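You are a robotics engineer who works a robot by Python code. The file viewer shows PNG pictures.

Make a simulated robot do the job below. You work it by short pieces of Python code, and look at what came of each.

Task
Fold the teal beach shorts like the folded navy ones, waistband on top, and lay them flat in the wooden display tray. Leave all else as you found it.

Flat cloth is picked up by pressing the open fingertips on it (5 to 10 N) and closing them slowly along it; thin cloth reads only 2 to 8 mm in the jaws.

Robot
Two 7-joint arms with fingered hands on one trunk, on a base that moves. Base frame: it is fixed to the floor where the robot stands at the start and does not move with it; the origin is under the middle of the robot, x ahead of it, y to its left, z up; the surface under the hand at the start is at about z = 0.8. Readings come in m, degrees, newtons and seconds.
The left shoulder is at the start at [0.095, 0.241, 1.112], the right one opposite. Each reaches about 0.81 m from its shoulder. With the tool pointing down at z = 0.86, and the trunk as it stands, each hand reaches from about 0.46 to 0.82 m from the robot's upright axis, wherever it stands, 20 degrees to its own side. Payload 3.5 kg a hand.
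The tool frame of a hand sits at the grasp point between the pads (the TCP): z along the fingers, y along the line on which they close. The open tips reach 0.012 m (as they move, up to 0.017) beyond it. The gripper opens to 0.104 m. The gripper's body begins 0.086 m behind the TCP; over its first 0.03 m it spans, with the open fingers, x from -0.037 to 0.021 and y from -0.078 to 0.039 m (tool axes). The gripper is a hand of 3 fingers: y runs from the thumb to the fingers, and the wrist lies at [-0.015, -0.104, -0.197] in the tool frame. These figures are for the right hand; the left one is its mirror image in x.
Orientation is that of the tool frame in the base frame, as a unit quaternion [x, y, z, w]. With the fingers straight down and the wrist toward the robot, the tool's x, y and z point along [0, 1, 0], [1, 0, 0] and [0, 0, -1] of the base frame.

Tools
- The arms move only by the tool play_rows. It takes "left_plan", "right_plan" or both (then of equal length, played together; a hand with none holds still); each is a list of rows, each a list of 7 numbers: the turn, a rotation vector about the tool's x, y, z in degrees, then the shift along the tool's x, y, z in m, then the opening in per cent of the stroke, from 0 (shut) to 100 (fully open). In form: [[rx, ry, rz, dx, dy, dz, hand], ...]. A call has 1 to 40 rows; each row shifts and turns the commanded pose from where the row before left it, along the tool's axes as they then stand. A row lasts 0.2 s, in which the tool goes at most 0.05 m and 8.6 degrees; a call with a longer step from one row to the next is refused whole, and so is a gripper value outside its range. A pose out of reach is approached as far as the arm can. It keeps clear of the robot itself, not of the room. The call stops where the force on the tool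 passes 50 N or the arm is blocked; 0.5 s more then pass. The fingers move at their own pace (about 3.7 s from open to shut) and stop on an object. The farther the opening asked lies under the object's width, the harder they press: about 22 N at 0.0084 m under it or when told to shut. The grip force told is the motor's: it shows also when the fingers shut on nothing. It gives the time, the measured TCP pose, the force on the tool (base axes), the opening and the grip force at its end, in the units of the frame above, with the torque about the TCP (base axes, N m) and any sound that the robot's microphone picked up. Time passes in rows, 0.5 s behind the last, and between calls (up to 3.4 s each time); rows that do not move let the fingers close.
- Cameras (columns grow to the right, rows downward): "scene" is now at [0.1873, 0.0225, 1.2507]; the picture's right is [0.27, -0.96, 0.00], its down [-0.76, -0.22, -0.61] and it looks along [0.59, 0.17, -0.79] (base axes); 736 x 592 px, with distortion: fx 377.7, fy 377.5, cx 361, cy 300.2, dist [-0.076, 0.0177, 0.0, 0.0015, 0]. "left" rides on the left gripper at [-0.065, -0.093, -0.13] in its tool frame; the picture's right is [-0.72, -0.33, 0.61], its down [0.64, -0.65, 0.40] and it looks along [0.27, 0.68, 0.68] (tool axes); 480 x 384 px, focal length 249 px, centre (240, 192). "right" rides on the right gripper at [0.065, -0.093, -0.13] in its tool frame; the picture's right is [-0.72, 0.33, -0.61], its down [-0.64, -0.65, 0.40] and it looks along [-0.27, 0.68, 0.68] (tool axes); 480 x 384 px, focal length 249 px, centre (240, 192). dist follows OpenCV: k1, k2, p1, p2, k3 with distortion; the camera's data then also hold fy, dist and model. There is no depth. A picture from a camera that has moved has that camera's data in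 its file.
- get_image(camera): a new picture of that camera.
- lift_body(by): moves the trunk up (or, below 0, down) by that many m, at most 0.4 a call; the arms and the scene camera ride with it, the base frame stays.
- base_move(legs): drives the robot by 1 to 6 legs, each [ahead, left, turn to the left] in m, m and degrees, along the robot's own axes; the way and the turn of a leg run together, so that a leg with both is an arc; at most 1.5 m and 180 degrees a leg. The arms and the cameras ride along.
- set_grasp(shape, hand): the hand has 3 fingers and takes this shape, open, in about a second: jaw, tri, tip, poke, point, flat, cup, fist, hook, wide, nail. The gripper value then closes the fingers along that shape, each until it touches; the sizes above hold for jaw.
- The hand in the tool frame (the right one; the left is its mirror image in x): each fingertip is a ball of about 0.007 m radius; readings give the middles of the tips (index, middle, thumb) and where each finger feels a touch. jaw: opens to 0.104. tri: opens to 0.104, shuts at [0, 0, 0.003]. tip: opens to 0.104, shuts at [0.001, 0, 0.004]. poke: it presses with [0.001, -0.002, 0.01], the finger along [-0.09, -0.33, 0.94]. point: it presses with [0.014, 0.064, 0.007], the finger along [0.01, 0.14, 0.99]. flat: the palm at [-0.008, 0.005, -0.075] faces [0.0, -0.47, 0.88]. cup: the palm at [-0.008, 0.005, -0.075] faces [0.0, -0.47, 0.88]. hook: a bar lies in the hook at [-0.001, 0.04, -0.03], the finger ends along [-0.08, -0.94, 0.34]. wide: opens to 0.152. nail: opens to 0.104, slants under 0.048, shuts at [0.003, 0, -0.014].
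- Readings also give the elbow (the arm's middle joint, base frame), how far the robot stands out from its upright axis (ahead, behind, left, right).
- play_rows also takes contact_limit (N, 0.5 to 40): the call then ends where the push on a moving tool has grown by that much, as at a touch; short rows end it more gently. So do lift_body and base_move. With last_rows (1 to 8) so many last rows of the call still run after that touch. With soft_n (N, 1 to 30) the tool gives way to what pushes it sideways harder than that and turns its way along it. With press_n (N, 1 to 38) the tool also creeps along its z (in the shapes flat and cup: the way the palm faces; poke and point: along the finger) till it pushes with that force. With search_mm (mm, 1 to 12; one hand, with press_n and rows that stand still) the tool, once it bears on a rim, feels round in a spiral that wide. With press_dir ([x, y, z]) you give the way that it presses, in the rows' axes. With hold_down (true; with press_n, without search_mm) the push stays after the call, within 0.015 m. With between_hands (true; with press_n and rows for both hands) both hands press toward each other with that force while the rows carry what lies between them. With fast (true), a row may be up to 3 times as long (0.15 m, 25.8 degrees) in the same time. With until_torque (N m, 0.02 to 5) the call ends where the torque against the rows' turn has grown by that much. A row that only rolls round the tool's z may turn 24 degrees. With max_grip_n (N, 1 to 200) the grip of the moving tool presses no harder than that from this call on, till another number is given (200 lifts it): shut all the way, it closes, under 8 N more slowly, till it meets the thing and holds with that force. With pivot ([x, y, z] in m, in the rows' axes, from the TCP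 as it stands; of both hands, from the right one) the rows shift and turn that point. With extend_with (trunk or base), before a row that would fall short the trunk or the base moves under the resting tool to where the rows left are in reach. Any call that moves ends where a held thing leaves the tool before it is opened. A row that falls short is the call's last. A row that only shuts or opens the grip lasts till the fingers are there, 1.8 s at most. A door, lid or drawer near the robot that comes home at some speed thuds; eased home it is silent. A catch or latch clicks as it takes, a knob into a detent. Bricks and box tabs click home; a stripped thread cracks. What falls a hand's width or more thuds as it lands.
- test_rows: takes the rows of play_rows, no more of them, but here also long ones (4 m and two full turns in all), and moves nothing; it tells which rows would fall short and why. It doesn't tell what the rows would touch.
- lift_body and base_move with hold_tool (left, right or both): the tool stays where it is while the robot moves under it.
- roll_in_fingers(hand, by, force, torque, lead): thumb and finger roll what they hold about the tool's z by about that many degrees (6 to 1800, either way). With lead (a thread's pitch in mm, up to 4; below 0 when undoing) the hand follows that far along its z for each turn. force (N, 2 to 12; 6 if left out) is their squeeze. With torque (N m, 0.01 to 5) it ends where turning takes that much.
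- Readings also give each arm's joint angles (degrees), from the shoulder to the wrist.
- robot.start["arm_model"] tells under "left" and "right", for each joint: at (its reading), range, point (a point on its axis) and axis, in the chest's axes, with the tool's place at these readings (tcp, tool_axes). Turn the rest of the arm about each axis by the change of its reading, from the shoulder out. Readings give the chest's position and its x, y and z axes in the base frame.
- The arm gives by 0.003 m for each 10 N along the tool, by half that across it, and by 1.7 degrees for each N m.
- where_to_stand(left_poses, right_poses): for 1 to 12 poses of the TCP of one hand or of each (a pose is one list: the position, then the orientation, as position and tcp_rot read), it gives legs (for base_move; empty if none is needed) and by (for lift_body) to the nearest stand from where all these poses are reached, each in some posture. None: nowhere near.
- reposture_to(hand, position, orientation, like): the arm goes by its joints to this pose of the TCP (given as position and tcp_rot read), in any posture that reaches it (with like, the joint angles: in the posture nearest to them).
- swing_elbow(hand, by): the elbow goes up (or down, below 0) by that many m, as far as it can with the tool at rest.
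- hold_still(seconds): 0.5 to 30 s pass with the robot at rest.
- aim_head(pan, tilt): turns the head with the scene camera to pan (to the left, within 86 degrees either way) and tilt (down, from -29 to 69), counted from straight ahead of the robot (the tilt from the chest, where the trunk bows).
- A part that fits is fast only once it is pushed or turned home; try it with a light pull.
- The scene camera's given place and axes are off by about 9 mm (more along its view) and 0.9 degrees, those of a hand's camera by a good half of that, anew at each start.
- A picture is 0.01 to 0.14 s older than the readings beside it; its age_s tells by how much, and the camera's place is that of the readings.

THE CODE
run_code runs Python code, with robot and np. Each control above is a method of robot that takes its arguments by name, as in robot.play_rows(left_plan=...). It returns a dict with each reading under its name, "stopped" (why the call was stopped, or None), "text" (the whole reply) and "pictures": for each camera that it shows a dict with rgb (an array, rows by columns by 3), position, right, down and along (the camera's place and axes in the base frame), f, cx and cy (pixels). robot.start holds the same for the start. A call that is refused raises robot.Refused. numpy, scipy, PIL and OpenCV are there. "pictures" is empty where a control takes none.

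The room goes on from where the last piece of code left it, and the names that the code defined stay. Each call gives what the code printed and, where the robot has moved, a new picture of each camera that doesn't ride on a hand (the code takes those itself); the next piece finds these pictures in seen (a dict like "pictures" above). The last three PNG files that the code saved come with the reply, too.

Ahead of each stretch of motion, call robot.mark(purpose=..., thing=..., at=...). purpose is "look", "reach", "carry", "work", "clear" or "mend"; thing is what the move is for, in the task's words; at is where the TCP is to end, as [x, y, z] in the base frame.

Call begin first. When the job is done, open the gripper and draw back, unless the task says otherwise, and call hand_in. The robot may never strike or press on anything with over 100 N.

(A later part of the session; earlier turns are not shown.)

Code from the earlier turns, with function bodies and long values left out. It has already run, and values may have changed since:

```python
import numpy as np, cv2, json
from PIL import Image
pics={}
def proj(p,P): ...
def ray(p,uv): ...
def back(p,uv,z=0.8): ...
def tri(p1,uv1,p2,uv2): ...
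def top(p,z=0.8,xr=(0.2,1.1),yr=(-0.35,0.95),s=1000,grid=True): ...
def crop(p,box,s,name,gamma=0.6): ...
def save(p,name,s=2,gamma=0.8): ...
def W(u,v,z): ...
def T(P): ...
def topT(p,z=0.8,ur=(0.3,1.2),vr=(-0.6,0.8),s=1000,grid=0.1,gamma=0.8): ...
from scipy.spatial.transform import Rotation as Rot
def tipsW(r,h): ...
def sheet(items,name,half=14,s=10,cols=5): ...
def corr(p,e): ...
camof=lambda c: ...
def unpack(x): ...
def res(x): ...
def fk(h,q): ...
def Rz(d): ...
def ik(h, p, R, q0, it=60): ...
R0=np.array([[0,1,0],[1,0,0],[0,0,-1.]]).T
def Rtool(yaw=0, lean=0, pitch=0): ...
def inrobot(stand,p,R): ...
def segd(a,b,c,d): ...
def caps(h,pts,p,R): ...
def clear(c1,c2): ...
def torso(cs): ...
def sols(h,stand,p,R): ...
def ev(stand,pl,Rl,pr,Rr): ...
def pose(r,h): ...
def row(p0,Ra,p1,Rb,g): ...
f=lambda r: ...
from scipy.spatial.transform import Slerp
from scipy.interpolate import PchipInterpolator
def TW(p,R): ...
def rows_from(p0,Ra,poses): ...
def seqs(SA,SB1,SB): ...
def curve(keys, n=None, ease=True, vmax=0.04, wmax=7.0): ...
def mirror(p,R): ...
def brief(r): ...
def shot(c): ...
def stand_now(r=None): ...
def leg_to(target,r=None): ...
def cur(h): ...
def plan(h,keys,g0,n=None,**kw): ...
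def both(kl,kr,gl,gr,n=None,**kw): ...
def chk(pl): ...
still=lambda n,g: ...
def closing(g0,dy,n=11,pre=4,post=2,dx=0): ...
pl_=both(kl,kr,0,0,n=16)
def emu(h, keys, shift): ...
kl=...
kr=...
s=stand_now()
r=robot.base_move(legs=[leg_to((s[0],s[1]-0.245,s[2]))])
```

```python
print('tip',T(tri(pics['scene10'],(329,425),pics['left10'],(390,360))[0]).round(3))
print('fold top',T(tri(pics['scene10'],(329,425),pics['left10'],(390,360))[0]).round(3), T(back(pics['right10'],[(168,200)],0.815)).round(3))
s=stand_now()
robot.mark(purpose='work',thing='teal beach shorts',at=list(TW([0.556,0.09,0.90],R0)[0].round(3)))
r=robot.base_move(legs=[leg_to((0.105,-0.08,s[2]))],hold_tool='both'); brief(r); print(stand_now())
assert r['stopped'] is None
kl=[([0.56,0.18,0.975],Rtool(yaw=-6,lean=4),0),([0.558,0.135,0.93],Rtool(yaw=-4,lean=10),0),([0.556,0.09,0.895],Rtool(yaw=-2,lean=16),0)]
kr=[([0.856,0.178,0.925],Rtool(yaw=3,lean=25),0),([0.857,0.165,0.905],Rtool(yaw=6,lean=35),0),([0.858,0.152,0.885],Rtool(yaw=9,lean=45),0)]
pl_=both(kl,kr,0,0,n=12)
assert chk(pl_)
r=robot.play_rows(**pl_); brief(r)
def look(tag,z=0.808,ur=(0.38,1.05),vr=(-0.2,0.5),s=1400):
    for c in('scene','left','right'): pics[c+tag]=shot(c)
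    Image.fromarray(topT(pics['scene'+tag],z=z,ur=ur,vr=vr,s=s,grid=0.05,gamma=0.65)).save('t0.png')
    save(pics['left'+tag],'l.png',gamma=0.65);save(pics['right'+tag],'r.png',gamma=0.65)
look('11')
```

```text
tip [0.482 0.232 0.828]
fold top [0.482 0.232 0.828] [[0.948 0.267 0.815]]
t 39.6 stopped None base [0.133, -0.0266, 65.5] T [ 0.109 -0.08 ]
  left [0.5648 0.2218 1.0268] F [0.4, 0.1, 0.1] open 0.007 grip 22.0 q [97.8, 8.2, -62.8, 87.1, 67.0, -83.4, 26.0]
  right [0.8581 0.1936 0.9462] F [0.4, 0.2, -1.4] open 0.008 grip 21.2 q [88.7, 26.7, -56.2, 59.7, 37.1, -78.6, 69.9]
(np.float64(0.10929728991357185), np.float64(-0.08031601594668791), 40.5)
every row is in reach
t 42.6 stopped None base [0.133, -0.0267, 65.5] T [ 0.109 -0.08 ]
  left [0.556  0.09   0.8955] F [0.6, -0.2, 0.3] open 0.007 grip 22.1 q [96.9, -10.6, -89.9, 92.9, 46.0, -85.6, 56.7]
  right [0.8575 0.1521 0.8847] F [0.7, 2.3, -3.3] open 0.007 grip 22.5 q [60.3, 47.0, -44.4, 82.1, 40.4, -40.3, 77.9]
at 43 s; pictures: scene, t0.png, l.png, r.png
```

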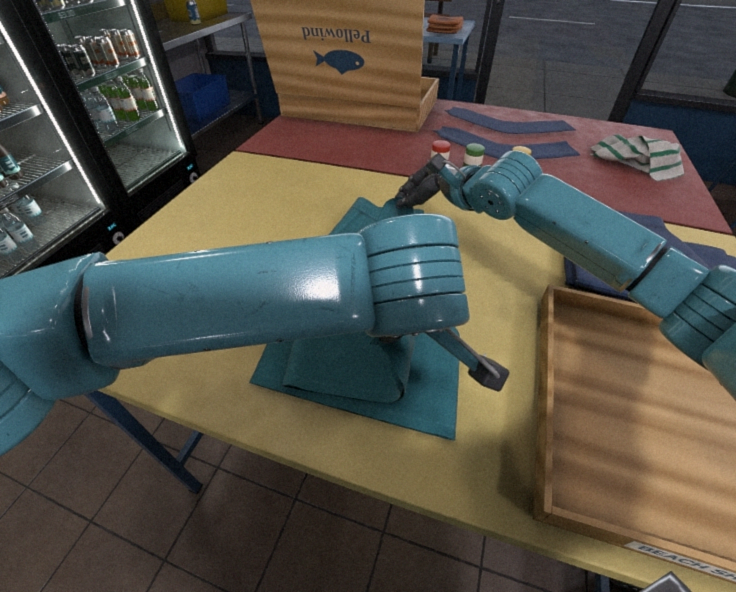

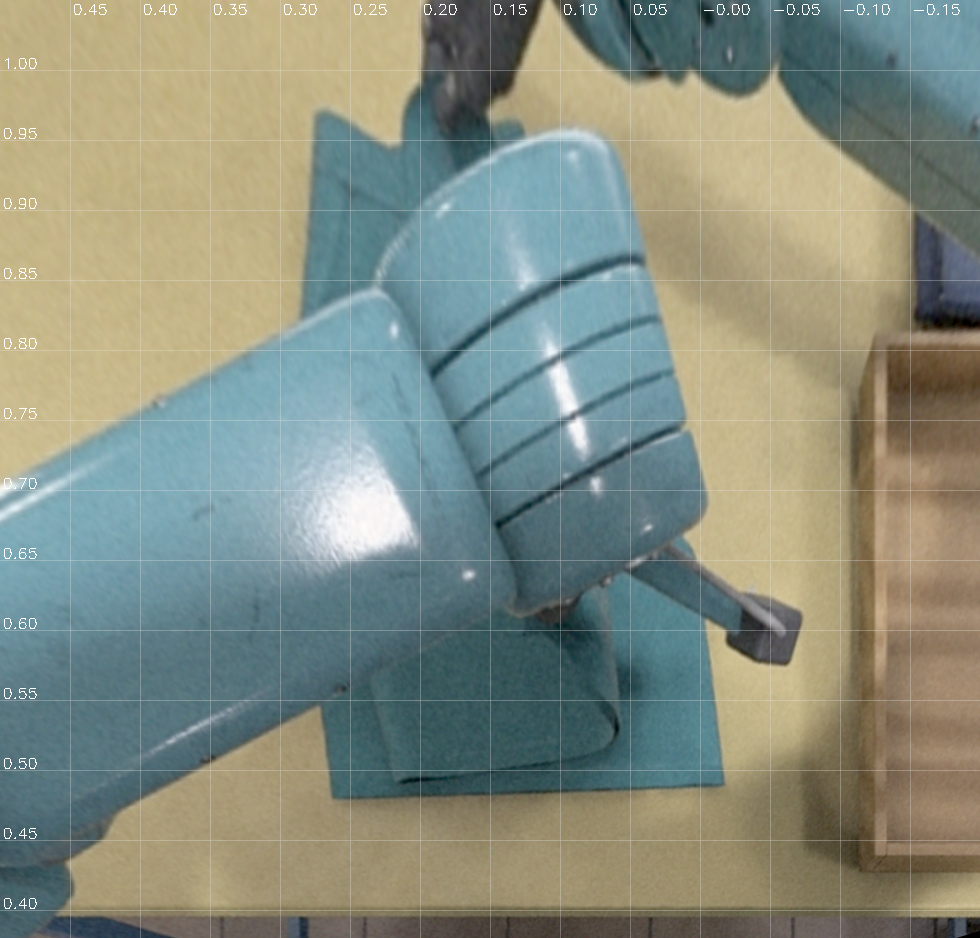

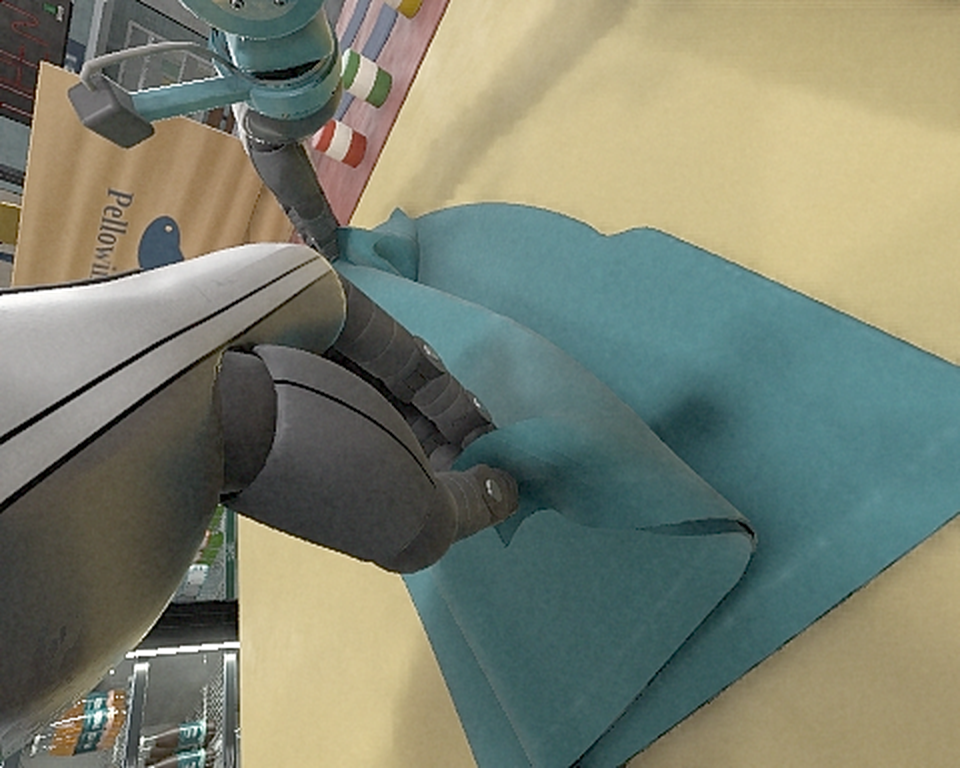

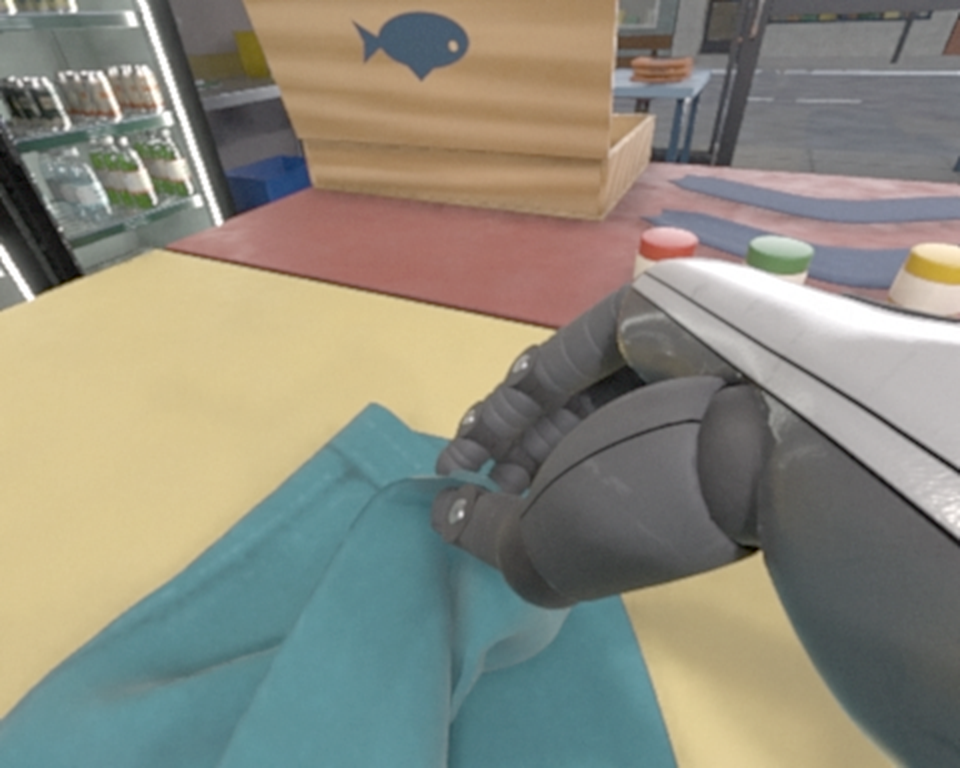

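```python
crop(pics['scene11'],(310,170,470,250),8,'a.png')
crop(pics['right11'],(0,180,340,384),4,'b.png',0.8)
a=topT(pics['right11'],z=0.815,ur=(0.65,1.05),vr=(0.0,0.4),s=1700,grid=0.05,gamma=0.8)
b=topT(pics['right10'],z=0.815,ur=(0.65,1.05),vr=(0.0,0.4),s=1700,grid=0.05,gamma=0.8)
Image.fromarray(np.hstack([a,b])).save('c.png')
print('fold top',[np.round(x,4) for x in (lambda t:(T(t[0]),t[1]))(tri(pics['scene11'],(359,197),pics['right11'],(187,201.5)))])
print('waistR',T(back(pics['left11'],[(199,103.5)],0.812)).round(3),T(back(pics['scene10'],[(470,227.5)],0.812)).round(3))
print('hem bend',T(tri(pics['scene11'],(408,388),pics['left11'],(377,268))[0]).round(3))
```

```text
fold top [array([0.9511, 0.2665, 0.8182]), np.float64(0.0026)]
waistR [[0.945 0.119 0.812]] [[0.958 0.127 0.812]]
hem bend [0.504 0.047 0.866]
at 43 s; pictures: a.png, b.png, c.png
```

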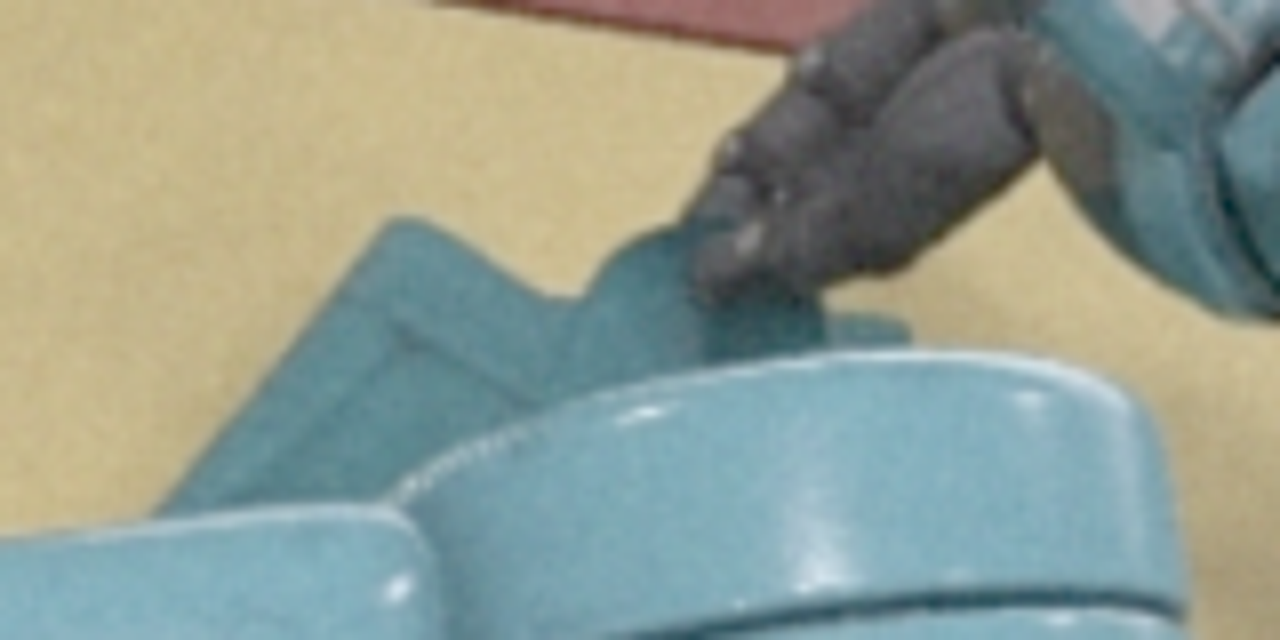

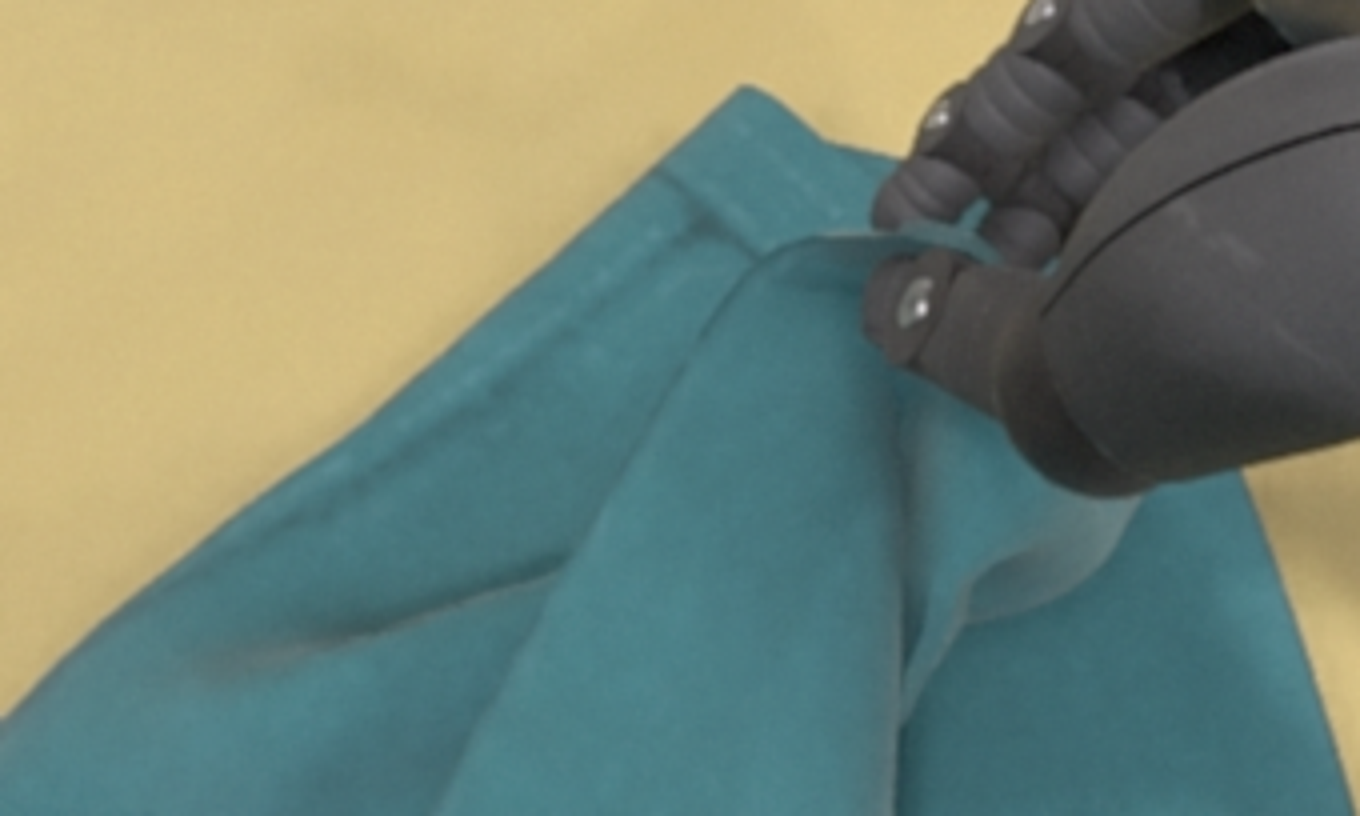

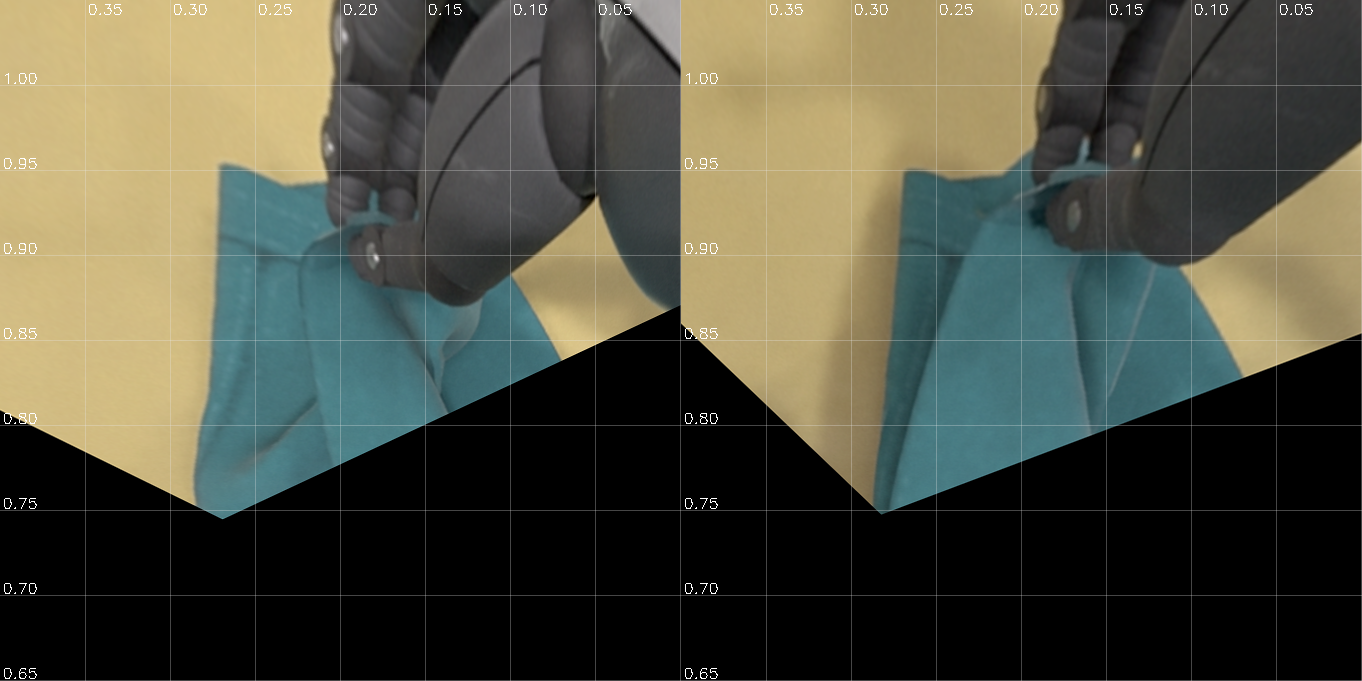

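```python
kl=[([0.558,0.15,0.955],Rtool(yaw=-2,lean=16),0),([0.56,0.22,1.015],Rtool(yaw=-2,lean=18),0),([0.562,0.275,1.04],Rtool(yaw=-2,lean=20),0),([0.562,0.305,1.035],Rtool(yaw=-2,lean=20),0)]
kr=[([0.857,0.205,0.935],Rtool(yaw=12,lean=45),0),([0.856,0.26,0.982],Rtool(yaw=14,lean=45),0),([0.855,0.305,0.992],Rtool(yaw=16,lean=45),0),([0.854,0.34,0.975],Rtool(yaw=18,lean=45),0)]
pl_=both(kl,kr,0,0,n=15)
if chk(pl_):
    robot.mark(purpose='mend',thing='teal beach shorts',at=list(TW([0.854,0.34,0.975],R0)[0].round(3)))
    r=robot.play_rows(**pl_); brief(r)
    look('12')
```

```text
every row is in reach
t 46.4 stopped None base [0.1331, -0.0267, 65.5] T [ 0.109 -0.08 ]
  left [0.5615 0.3049 1.034 ] F [1.1, 0.0, -0.1] open 0.007 grip 22.2 q [109.4, 13.9, -78.4, 88.8, 62.6, -81.2, 26.1]
  right [0.8544 0.3395 0.976 ] F [0.9, 2.0, -3.8] open 0.007 grip 22.2 q [86.0, 15.2, -50.5, 42.4, 41.2, -36.5, 61.6]
at 47 s; pictures: scene, t0.png, l.png, r.png
```

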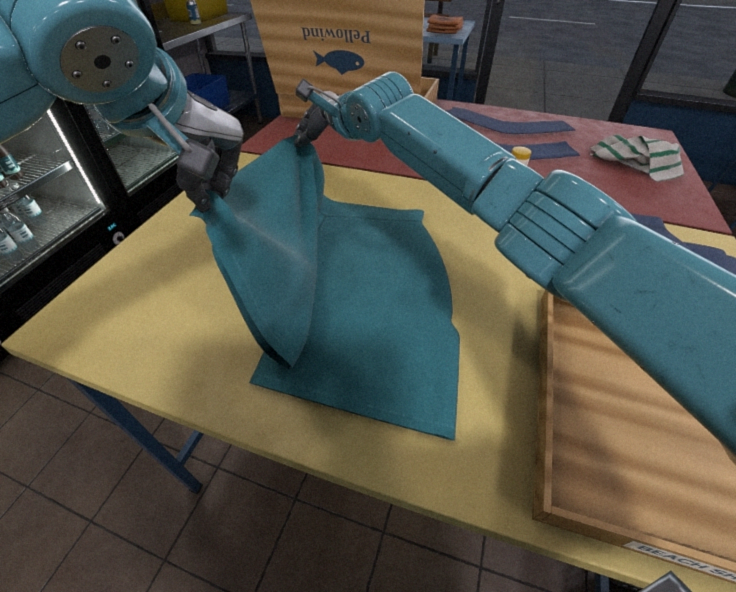

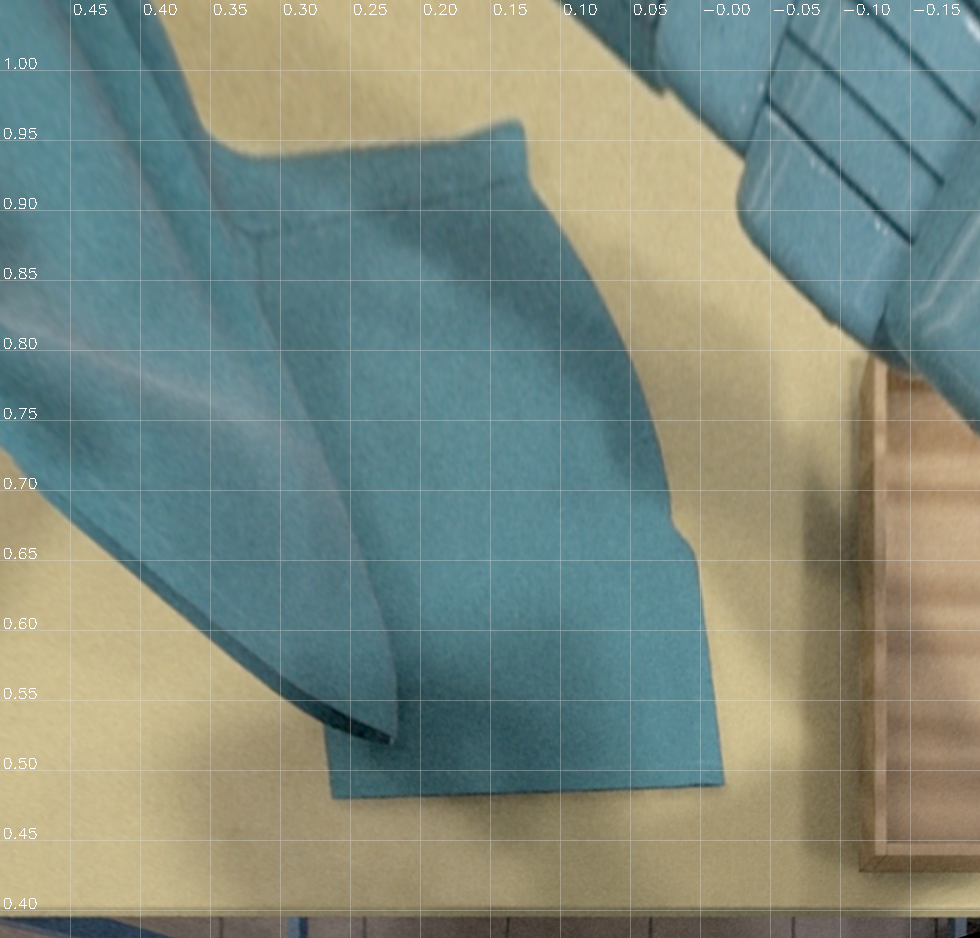

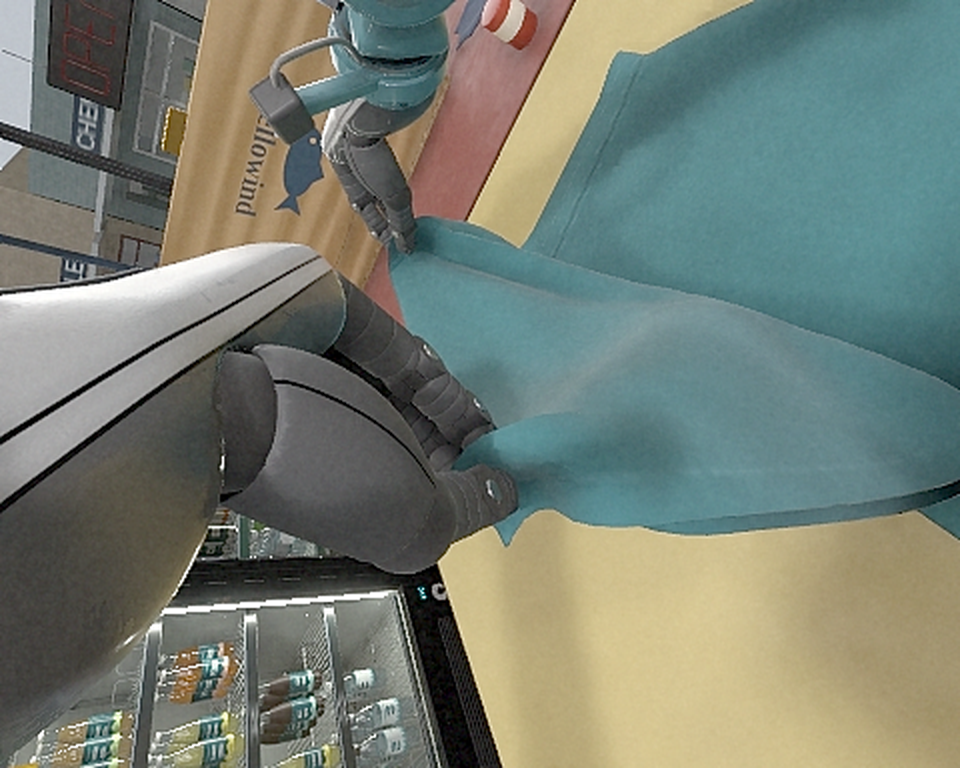

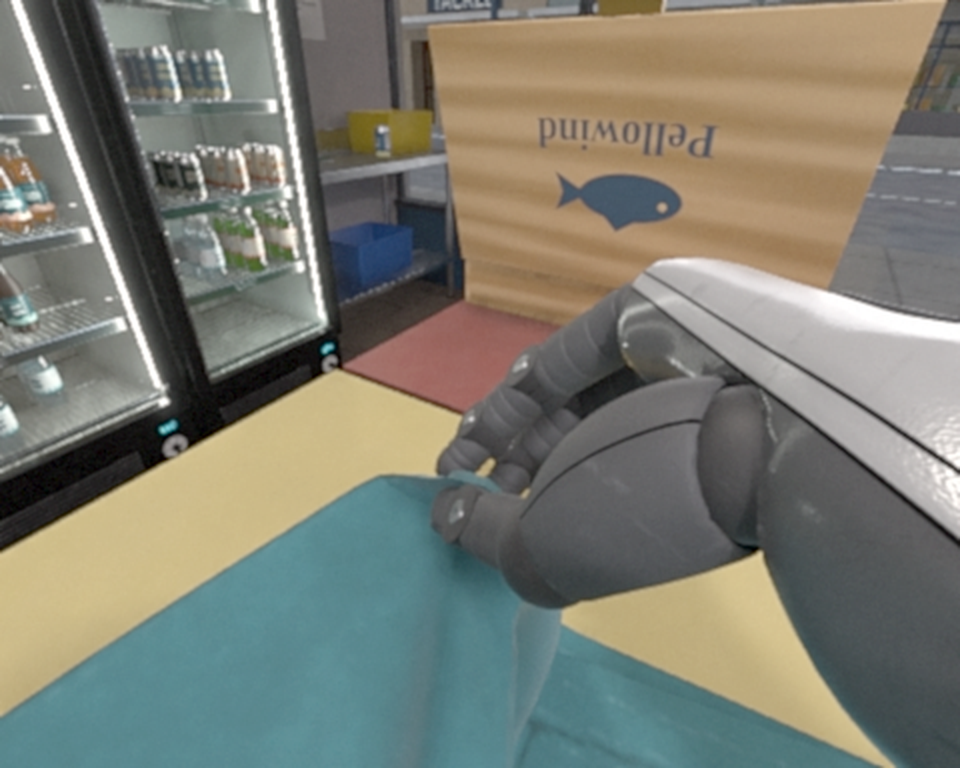

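```python
kl=[([0.566,0.318,1.07],Rtool(yaw=-2,lean=25),0)]
kr=[([0.854,0.332,0.978],Rtool(yaw=18,lean=45),0)]
pl_=both(kl,kr,0,0,n=5)
if chk(pl_):
    robot.mark(purpose='mend',thing='teal beach shorts',at=list(TW(kl[-1][0],R0)[0].round(3)))
    r=robot.play_rows(**pl_); brief(r)
    look('13')
```

```text
every row is in reach
t 49.3 stopped None base [0.133, -0.0267, 65.5] T [ 0.109 -0.08 ]
  left [0.5664 0.3175 1.0702] F [1.3, -1.1, -1.3] open 0.007 grip 22.5 q [113.6, 11.8, -78.2, 84.9, 62.4, -83.8, 21.7]
  right [0.8539 0.3322 0.9775] F [0.3, 2.3, -3.5] open 0.007 grip 22.8 q [85.3, 16.9, -50.4, 45.7, 40.5, -38.2, 62.6]
at 50 s; pictures: scene, t0.png, l.png, r.png
```

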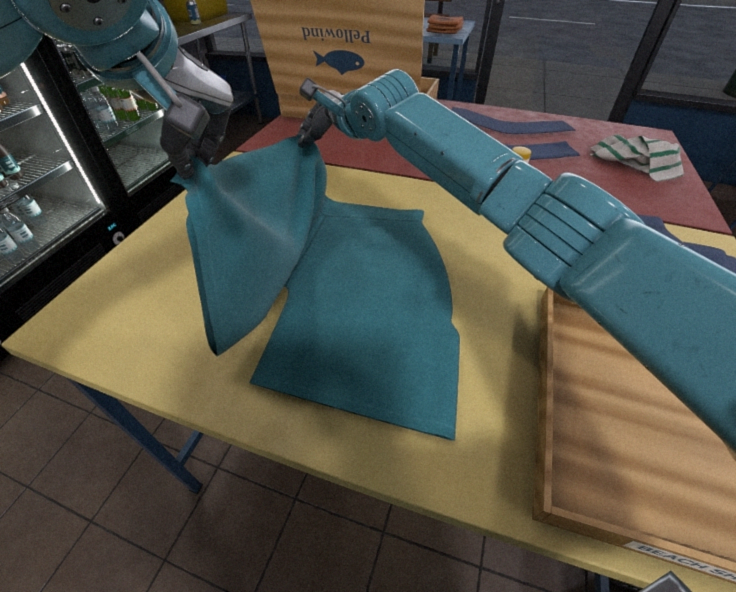

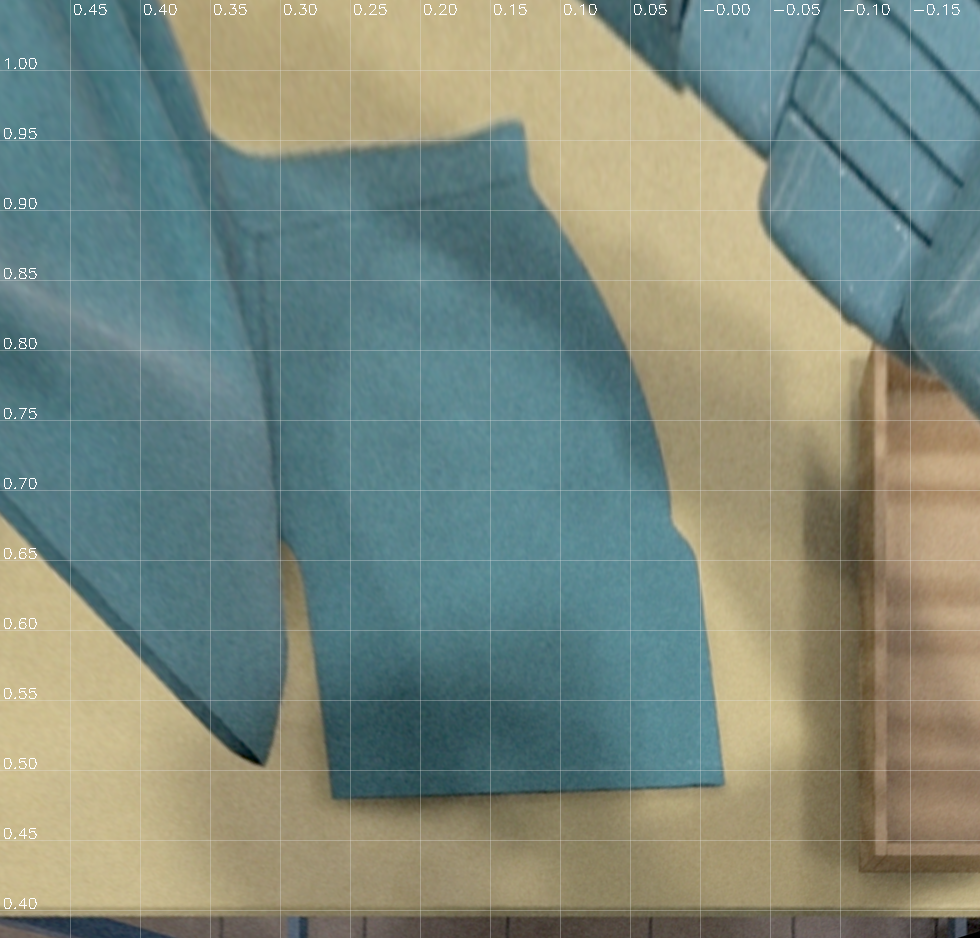

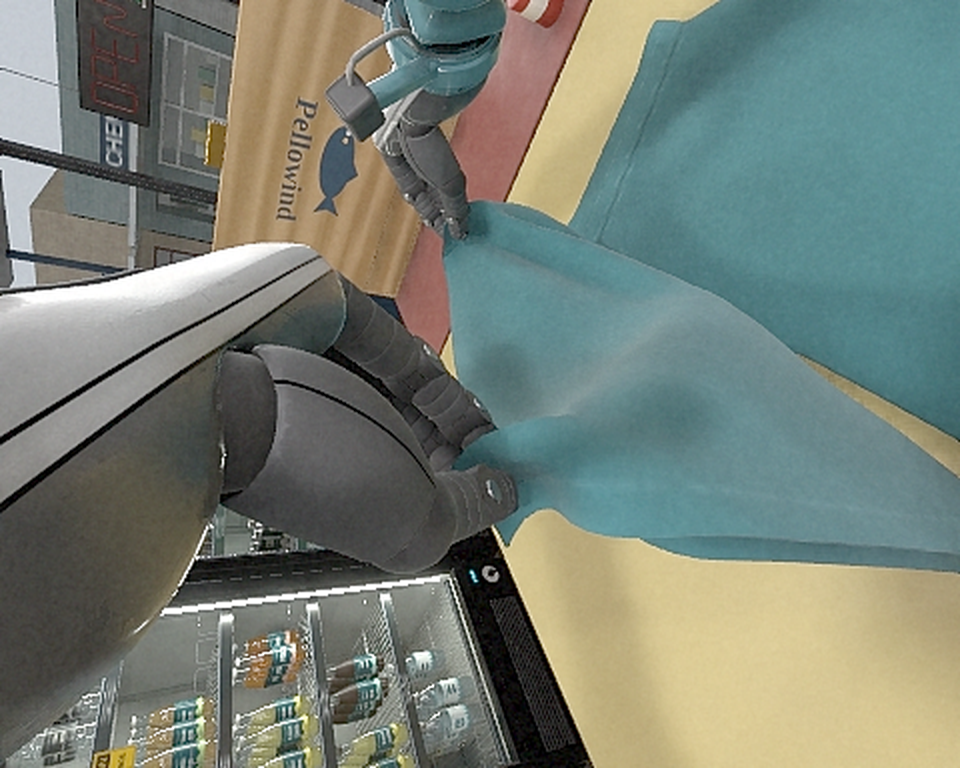

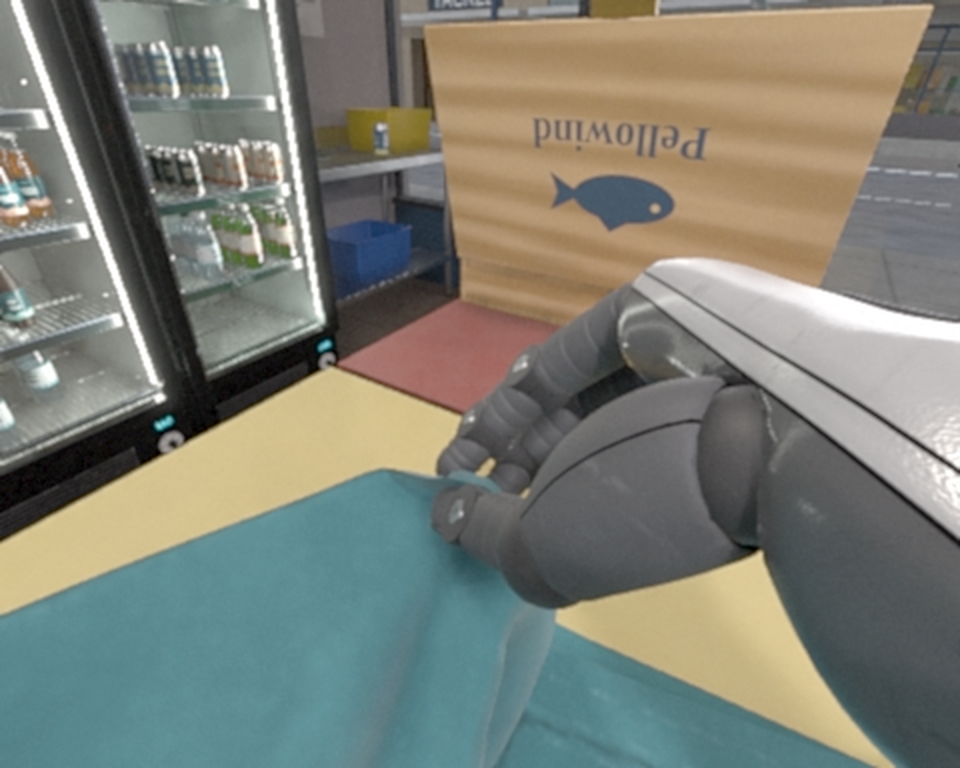

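```python
kl=[([0.564,0.308,1.045],Rtool(yaw=-2,lean=26),0),([0.562,0.275,1.027],Rtool(yaw=-2,lean=28),0),([0.56,0.24,0.998],Rtool(yaw=-2,lean=30),0),([0.558,0.175,0.932],Rtool(yaw=-2,lean=34),0),([0.556,0.125,0.885],Rtool(yaw=-2,lean=38),0)]
kr=[([0.854,0.322,0.972],Rtool(yaw=17,lean=47),0),([0.853,0.303,0.964],Rtool(yaw=16,lean=49),0),([0.852,0.28,0.948],Rtool(yaw=15,lean=52),0),([0.851,0.232,0.905],Rtool(yaw=13,lean=58),0),([0.85,0.195,0.872],Rtool(yaw=12,lean=63),0)]
def synced(kl,kr,gl,gr,n):
    # both hands pass their keys at the same moments
    out={}
    P0=[TW(*k[:2])[0] for k in kl]; d=np.linalg.norm(np.diff([cur('left')[0]]+P0,axis=0),axis=1)
    P1=[TW(*k[:2])[0] for k in kr]; d=np.maximum(d,np.linalg.norm(np.diff([cur('right')[0]]+P1,axis=0),axis=1))+1e-3
    s=np.r_[0,np.cumsum(d)]
    a=min(0.5,2.0/n); tt=np.linspace(0,1,401); vel=np.minimum(1,np.minimum(tt,1-tt)/a); c=np.cumsum(vel); c=(c-c[0])/(c[-1]-c[0])
    t=np.clip(np.interp(np.arange(1,n+1)/n,tt,c)*s[-1],0,s[-1])
    for h,ks,g in(('left',kl,gl),('right',kr,gr)):
        p,R=cur(h); K=[(p,R,g)]+[(*TW(k[0],k[1]),k[2]) for k in ks]
        Pi=PchipInterpolator(s,np.array([k[0] for k in K]))(t); Ri=Slerp(s,Rot.from_matrix(np.array([k[1] for k in K])))(t).as_matrix(); Gi=np.interp(t,s,[k[2] for k in K])
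        out[h+'_plan']=rows_from(p,R,list(zip(Pi,Ri,Gi)))
    return out
pl_=synced(kl,kr,0,0,18)
rr=ev(stand_now(),kl[-1][0],kl[-1][1],kr[-1][0],kr[-1][1]); print(rr)
if chk(pl_):
    robot.mark(purpose='work',thing='teal beach shorts',at=list(TW(kl[-1][0],R0)[0].round(3)))
    r=robot.play_rows(**pl_); brief(r); print(T(r['right_elbow']),T(r['left_elbow']))
    look('14')
```

```text
(np.float64(0.0697244413799798), array([  63.,  -20.,  -72.,   89.,   -5., -107.,   16.]), array([ 47.,  33., -26.,  75.,  41., -22.,  65.]))
every row is in reach
t 56.1 stopped None base [0.133, -0.0267, 65.5] T [ 0.109 -0.08 ]
  left [0.5545 0.1252 0.8857] F [1.1, -0.4, -0.5] open 0.0055 grip 22.1 q [92.2, -16.2, -93.7, 88.8, 31.8, -99.6, 46.5]
  right [0.8505 0.1947 0.8718] F [0.7, 4.0, -4.5] open 0.007 grip 21.8 q [52.2, 38.8, -39.1, 74.1, 33.5, -16.9, 82.3]
[ 0.58316388 -0.2211784   0.94      ] [0.30875061 0.25986355 1.064     ]
at 56 s; pictures: scene, t0.png, l.png, r.png
```

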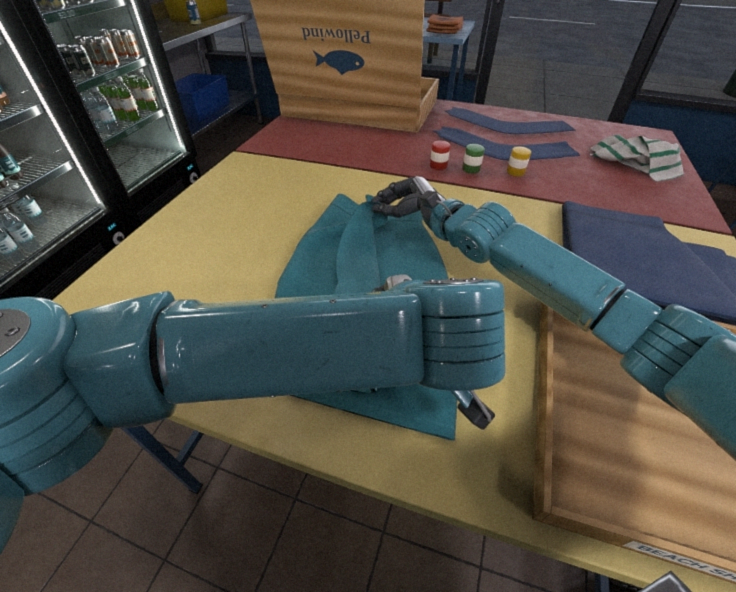

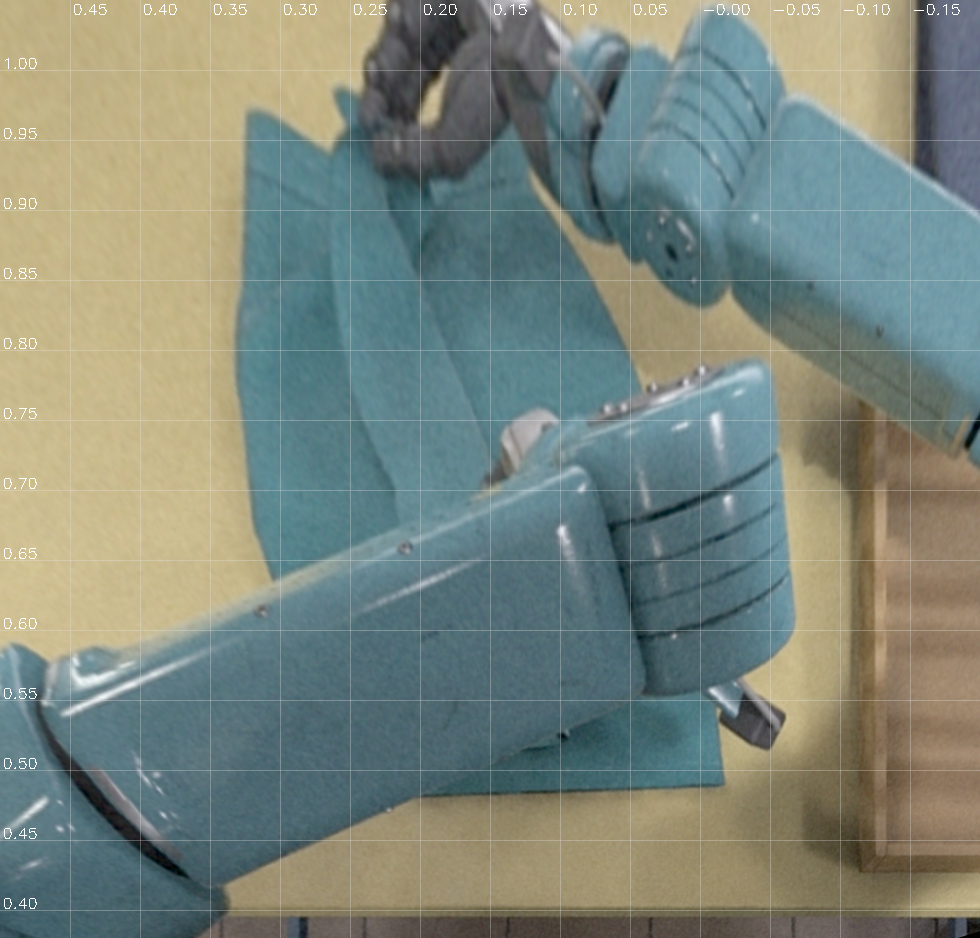

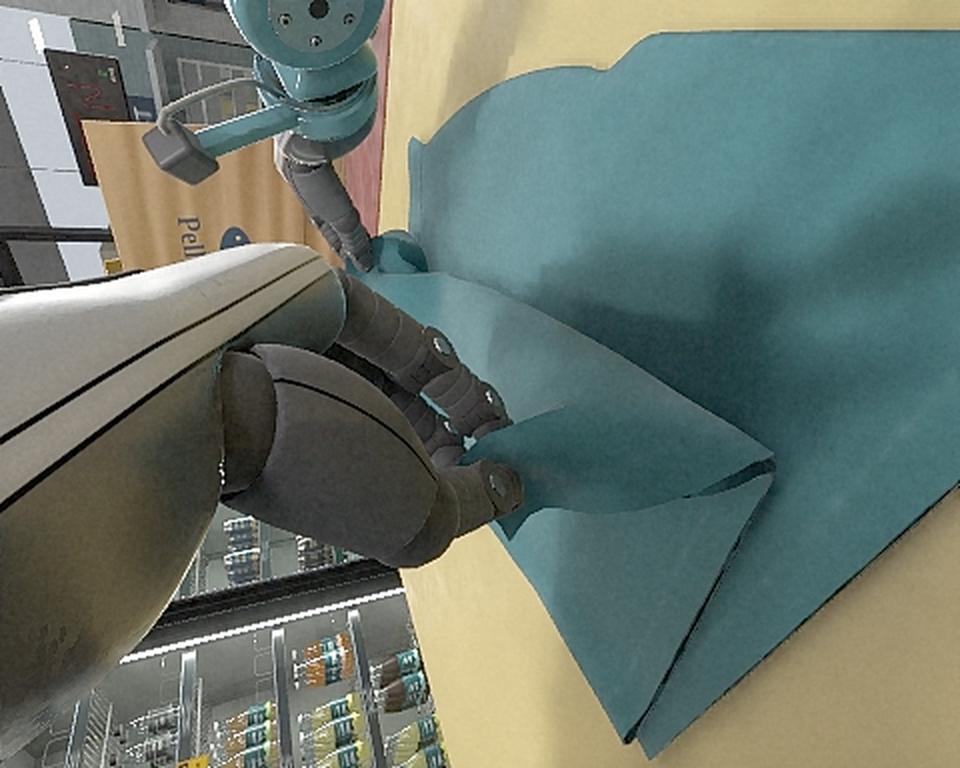

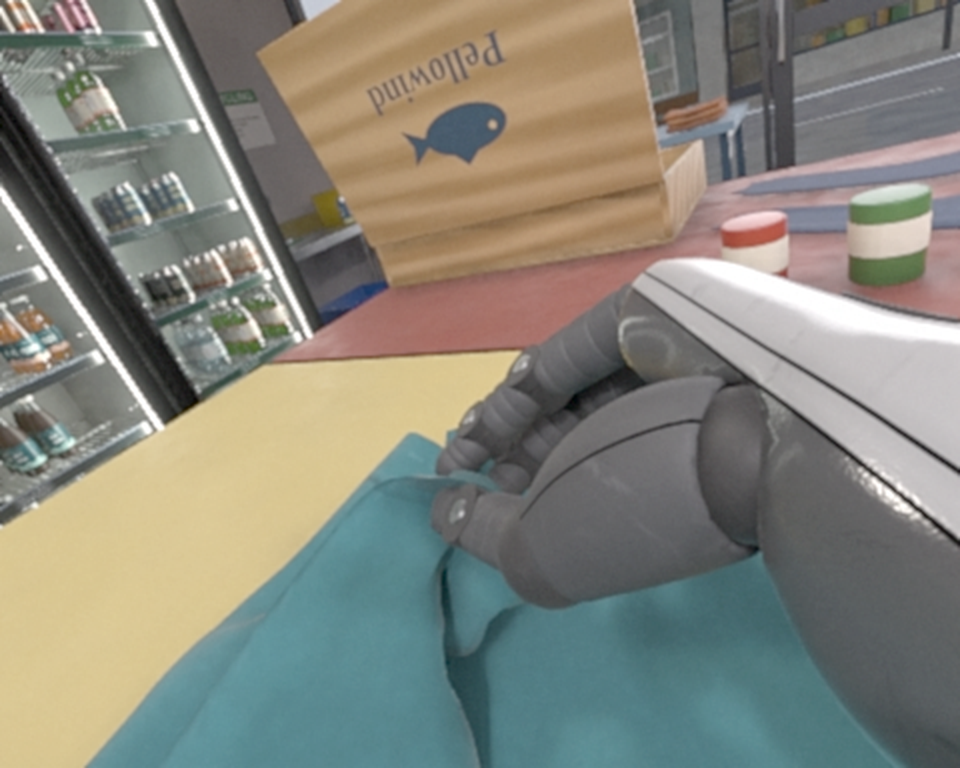

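```python
print('hem bend',T(tri(pics['scene14'],(381,389),pics['left14'],(387,233))[0]).round(3))
print('fold top',T(tri(pics['scene14'],(338,193),pics['right14'],(206,216))[0]).round(3))
for ll,vl in [(38,0.06),(32,0.06),(26,0.06),(20,0.06)]:
    kl=[([0.55,vl,0.842],Rtool(yaw=-2,lean=ll),0)]
    kr=[([0.85,0.152,0.844],Rtool(yaw=12,lean=60),0)]
    pl_=synced(kl,kr,0,0,7)
    print(ll,end=' ')
    if chk(pl_): break
else: pl_=None
if pl_:
    robot.mark(purpose='work',thing='teal beach shorts',at=list(TW(kl[-1][0],R0)[0].round(3)))
    r=robot.play_rows(**pl_,contact_limit=8); brief(r); print(T(r['right_elbow']),T(r['left_elbow']))
    look('15')
```

```text
hem bend [0.514 0.085 0.828]
fold top [0.954 0.317 0.819]
38 left hand would fall short: row 5, 6, 7 (row 5: joint 2 at its end (1 is at the shoulder); short by 0.004 m and 0.0 degrees; no clear posture reaches the last pose from here; it does with the base -0.071 m ahead and -0.071 to the left; it does with the tool turned by [13.0, -4.0, -7.0] degrees about the base axes; with extend_with the robot looks for a place from which the rows are in reach)
32 every row is in reach
t 60.0 stopped None base [0.133, -0.0267, 65.5] T [ 0.109 -0.08 ]
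  left [0.5495 0.0598 0.8422] F [0.9, -0.2, -0.2] open 0.0055 grip 21.9 q [81.5, -23.4, -93.4, 82.9, 24.5, -99.2, 48.2]
  right [0.85   0.1521 0.844 ] F [0.9, 3.8, -4.3] open 0.007 grip 22.3 q [47.8, 45.0, -39.9, 77.2, 36.2, -14.8, 81.7]
[ 0.58009317 -0.25615798  0.942     ] [0.30864311 0.21467518 1.017     ]
at 60 s; pictures: scene, t0.png, l.png, r.png
```

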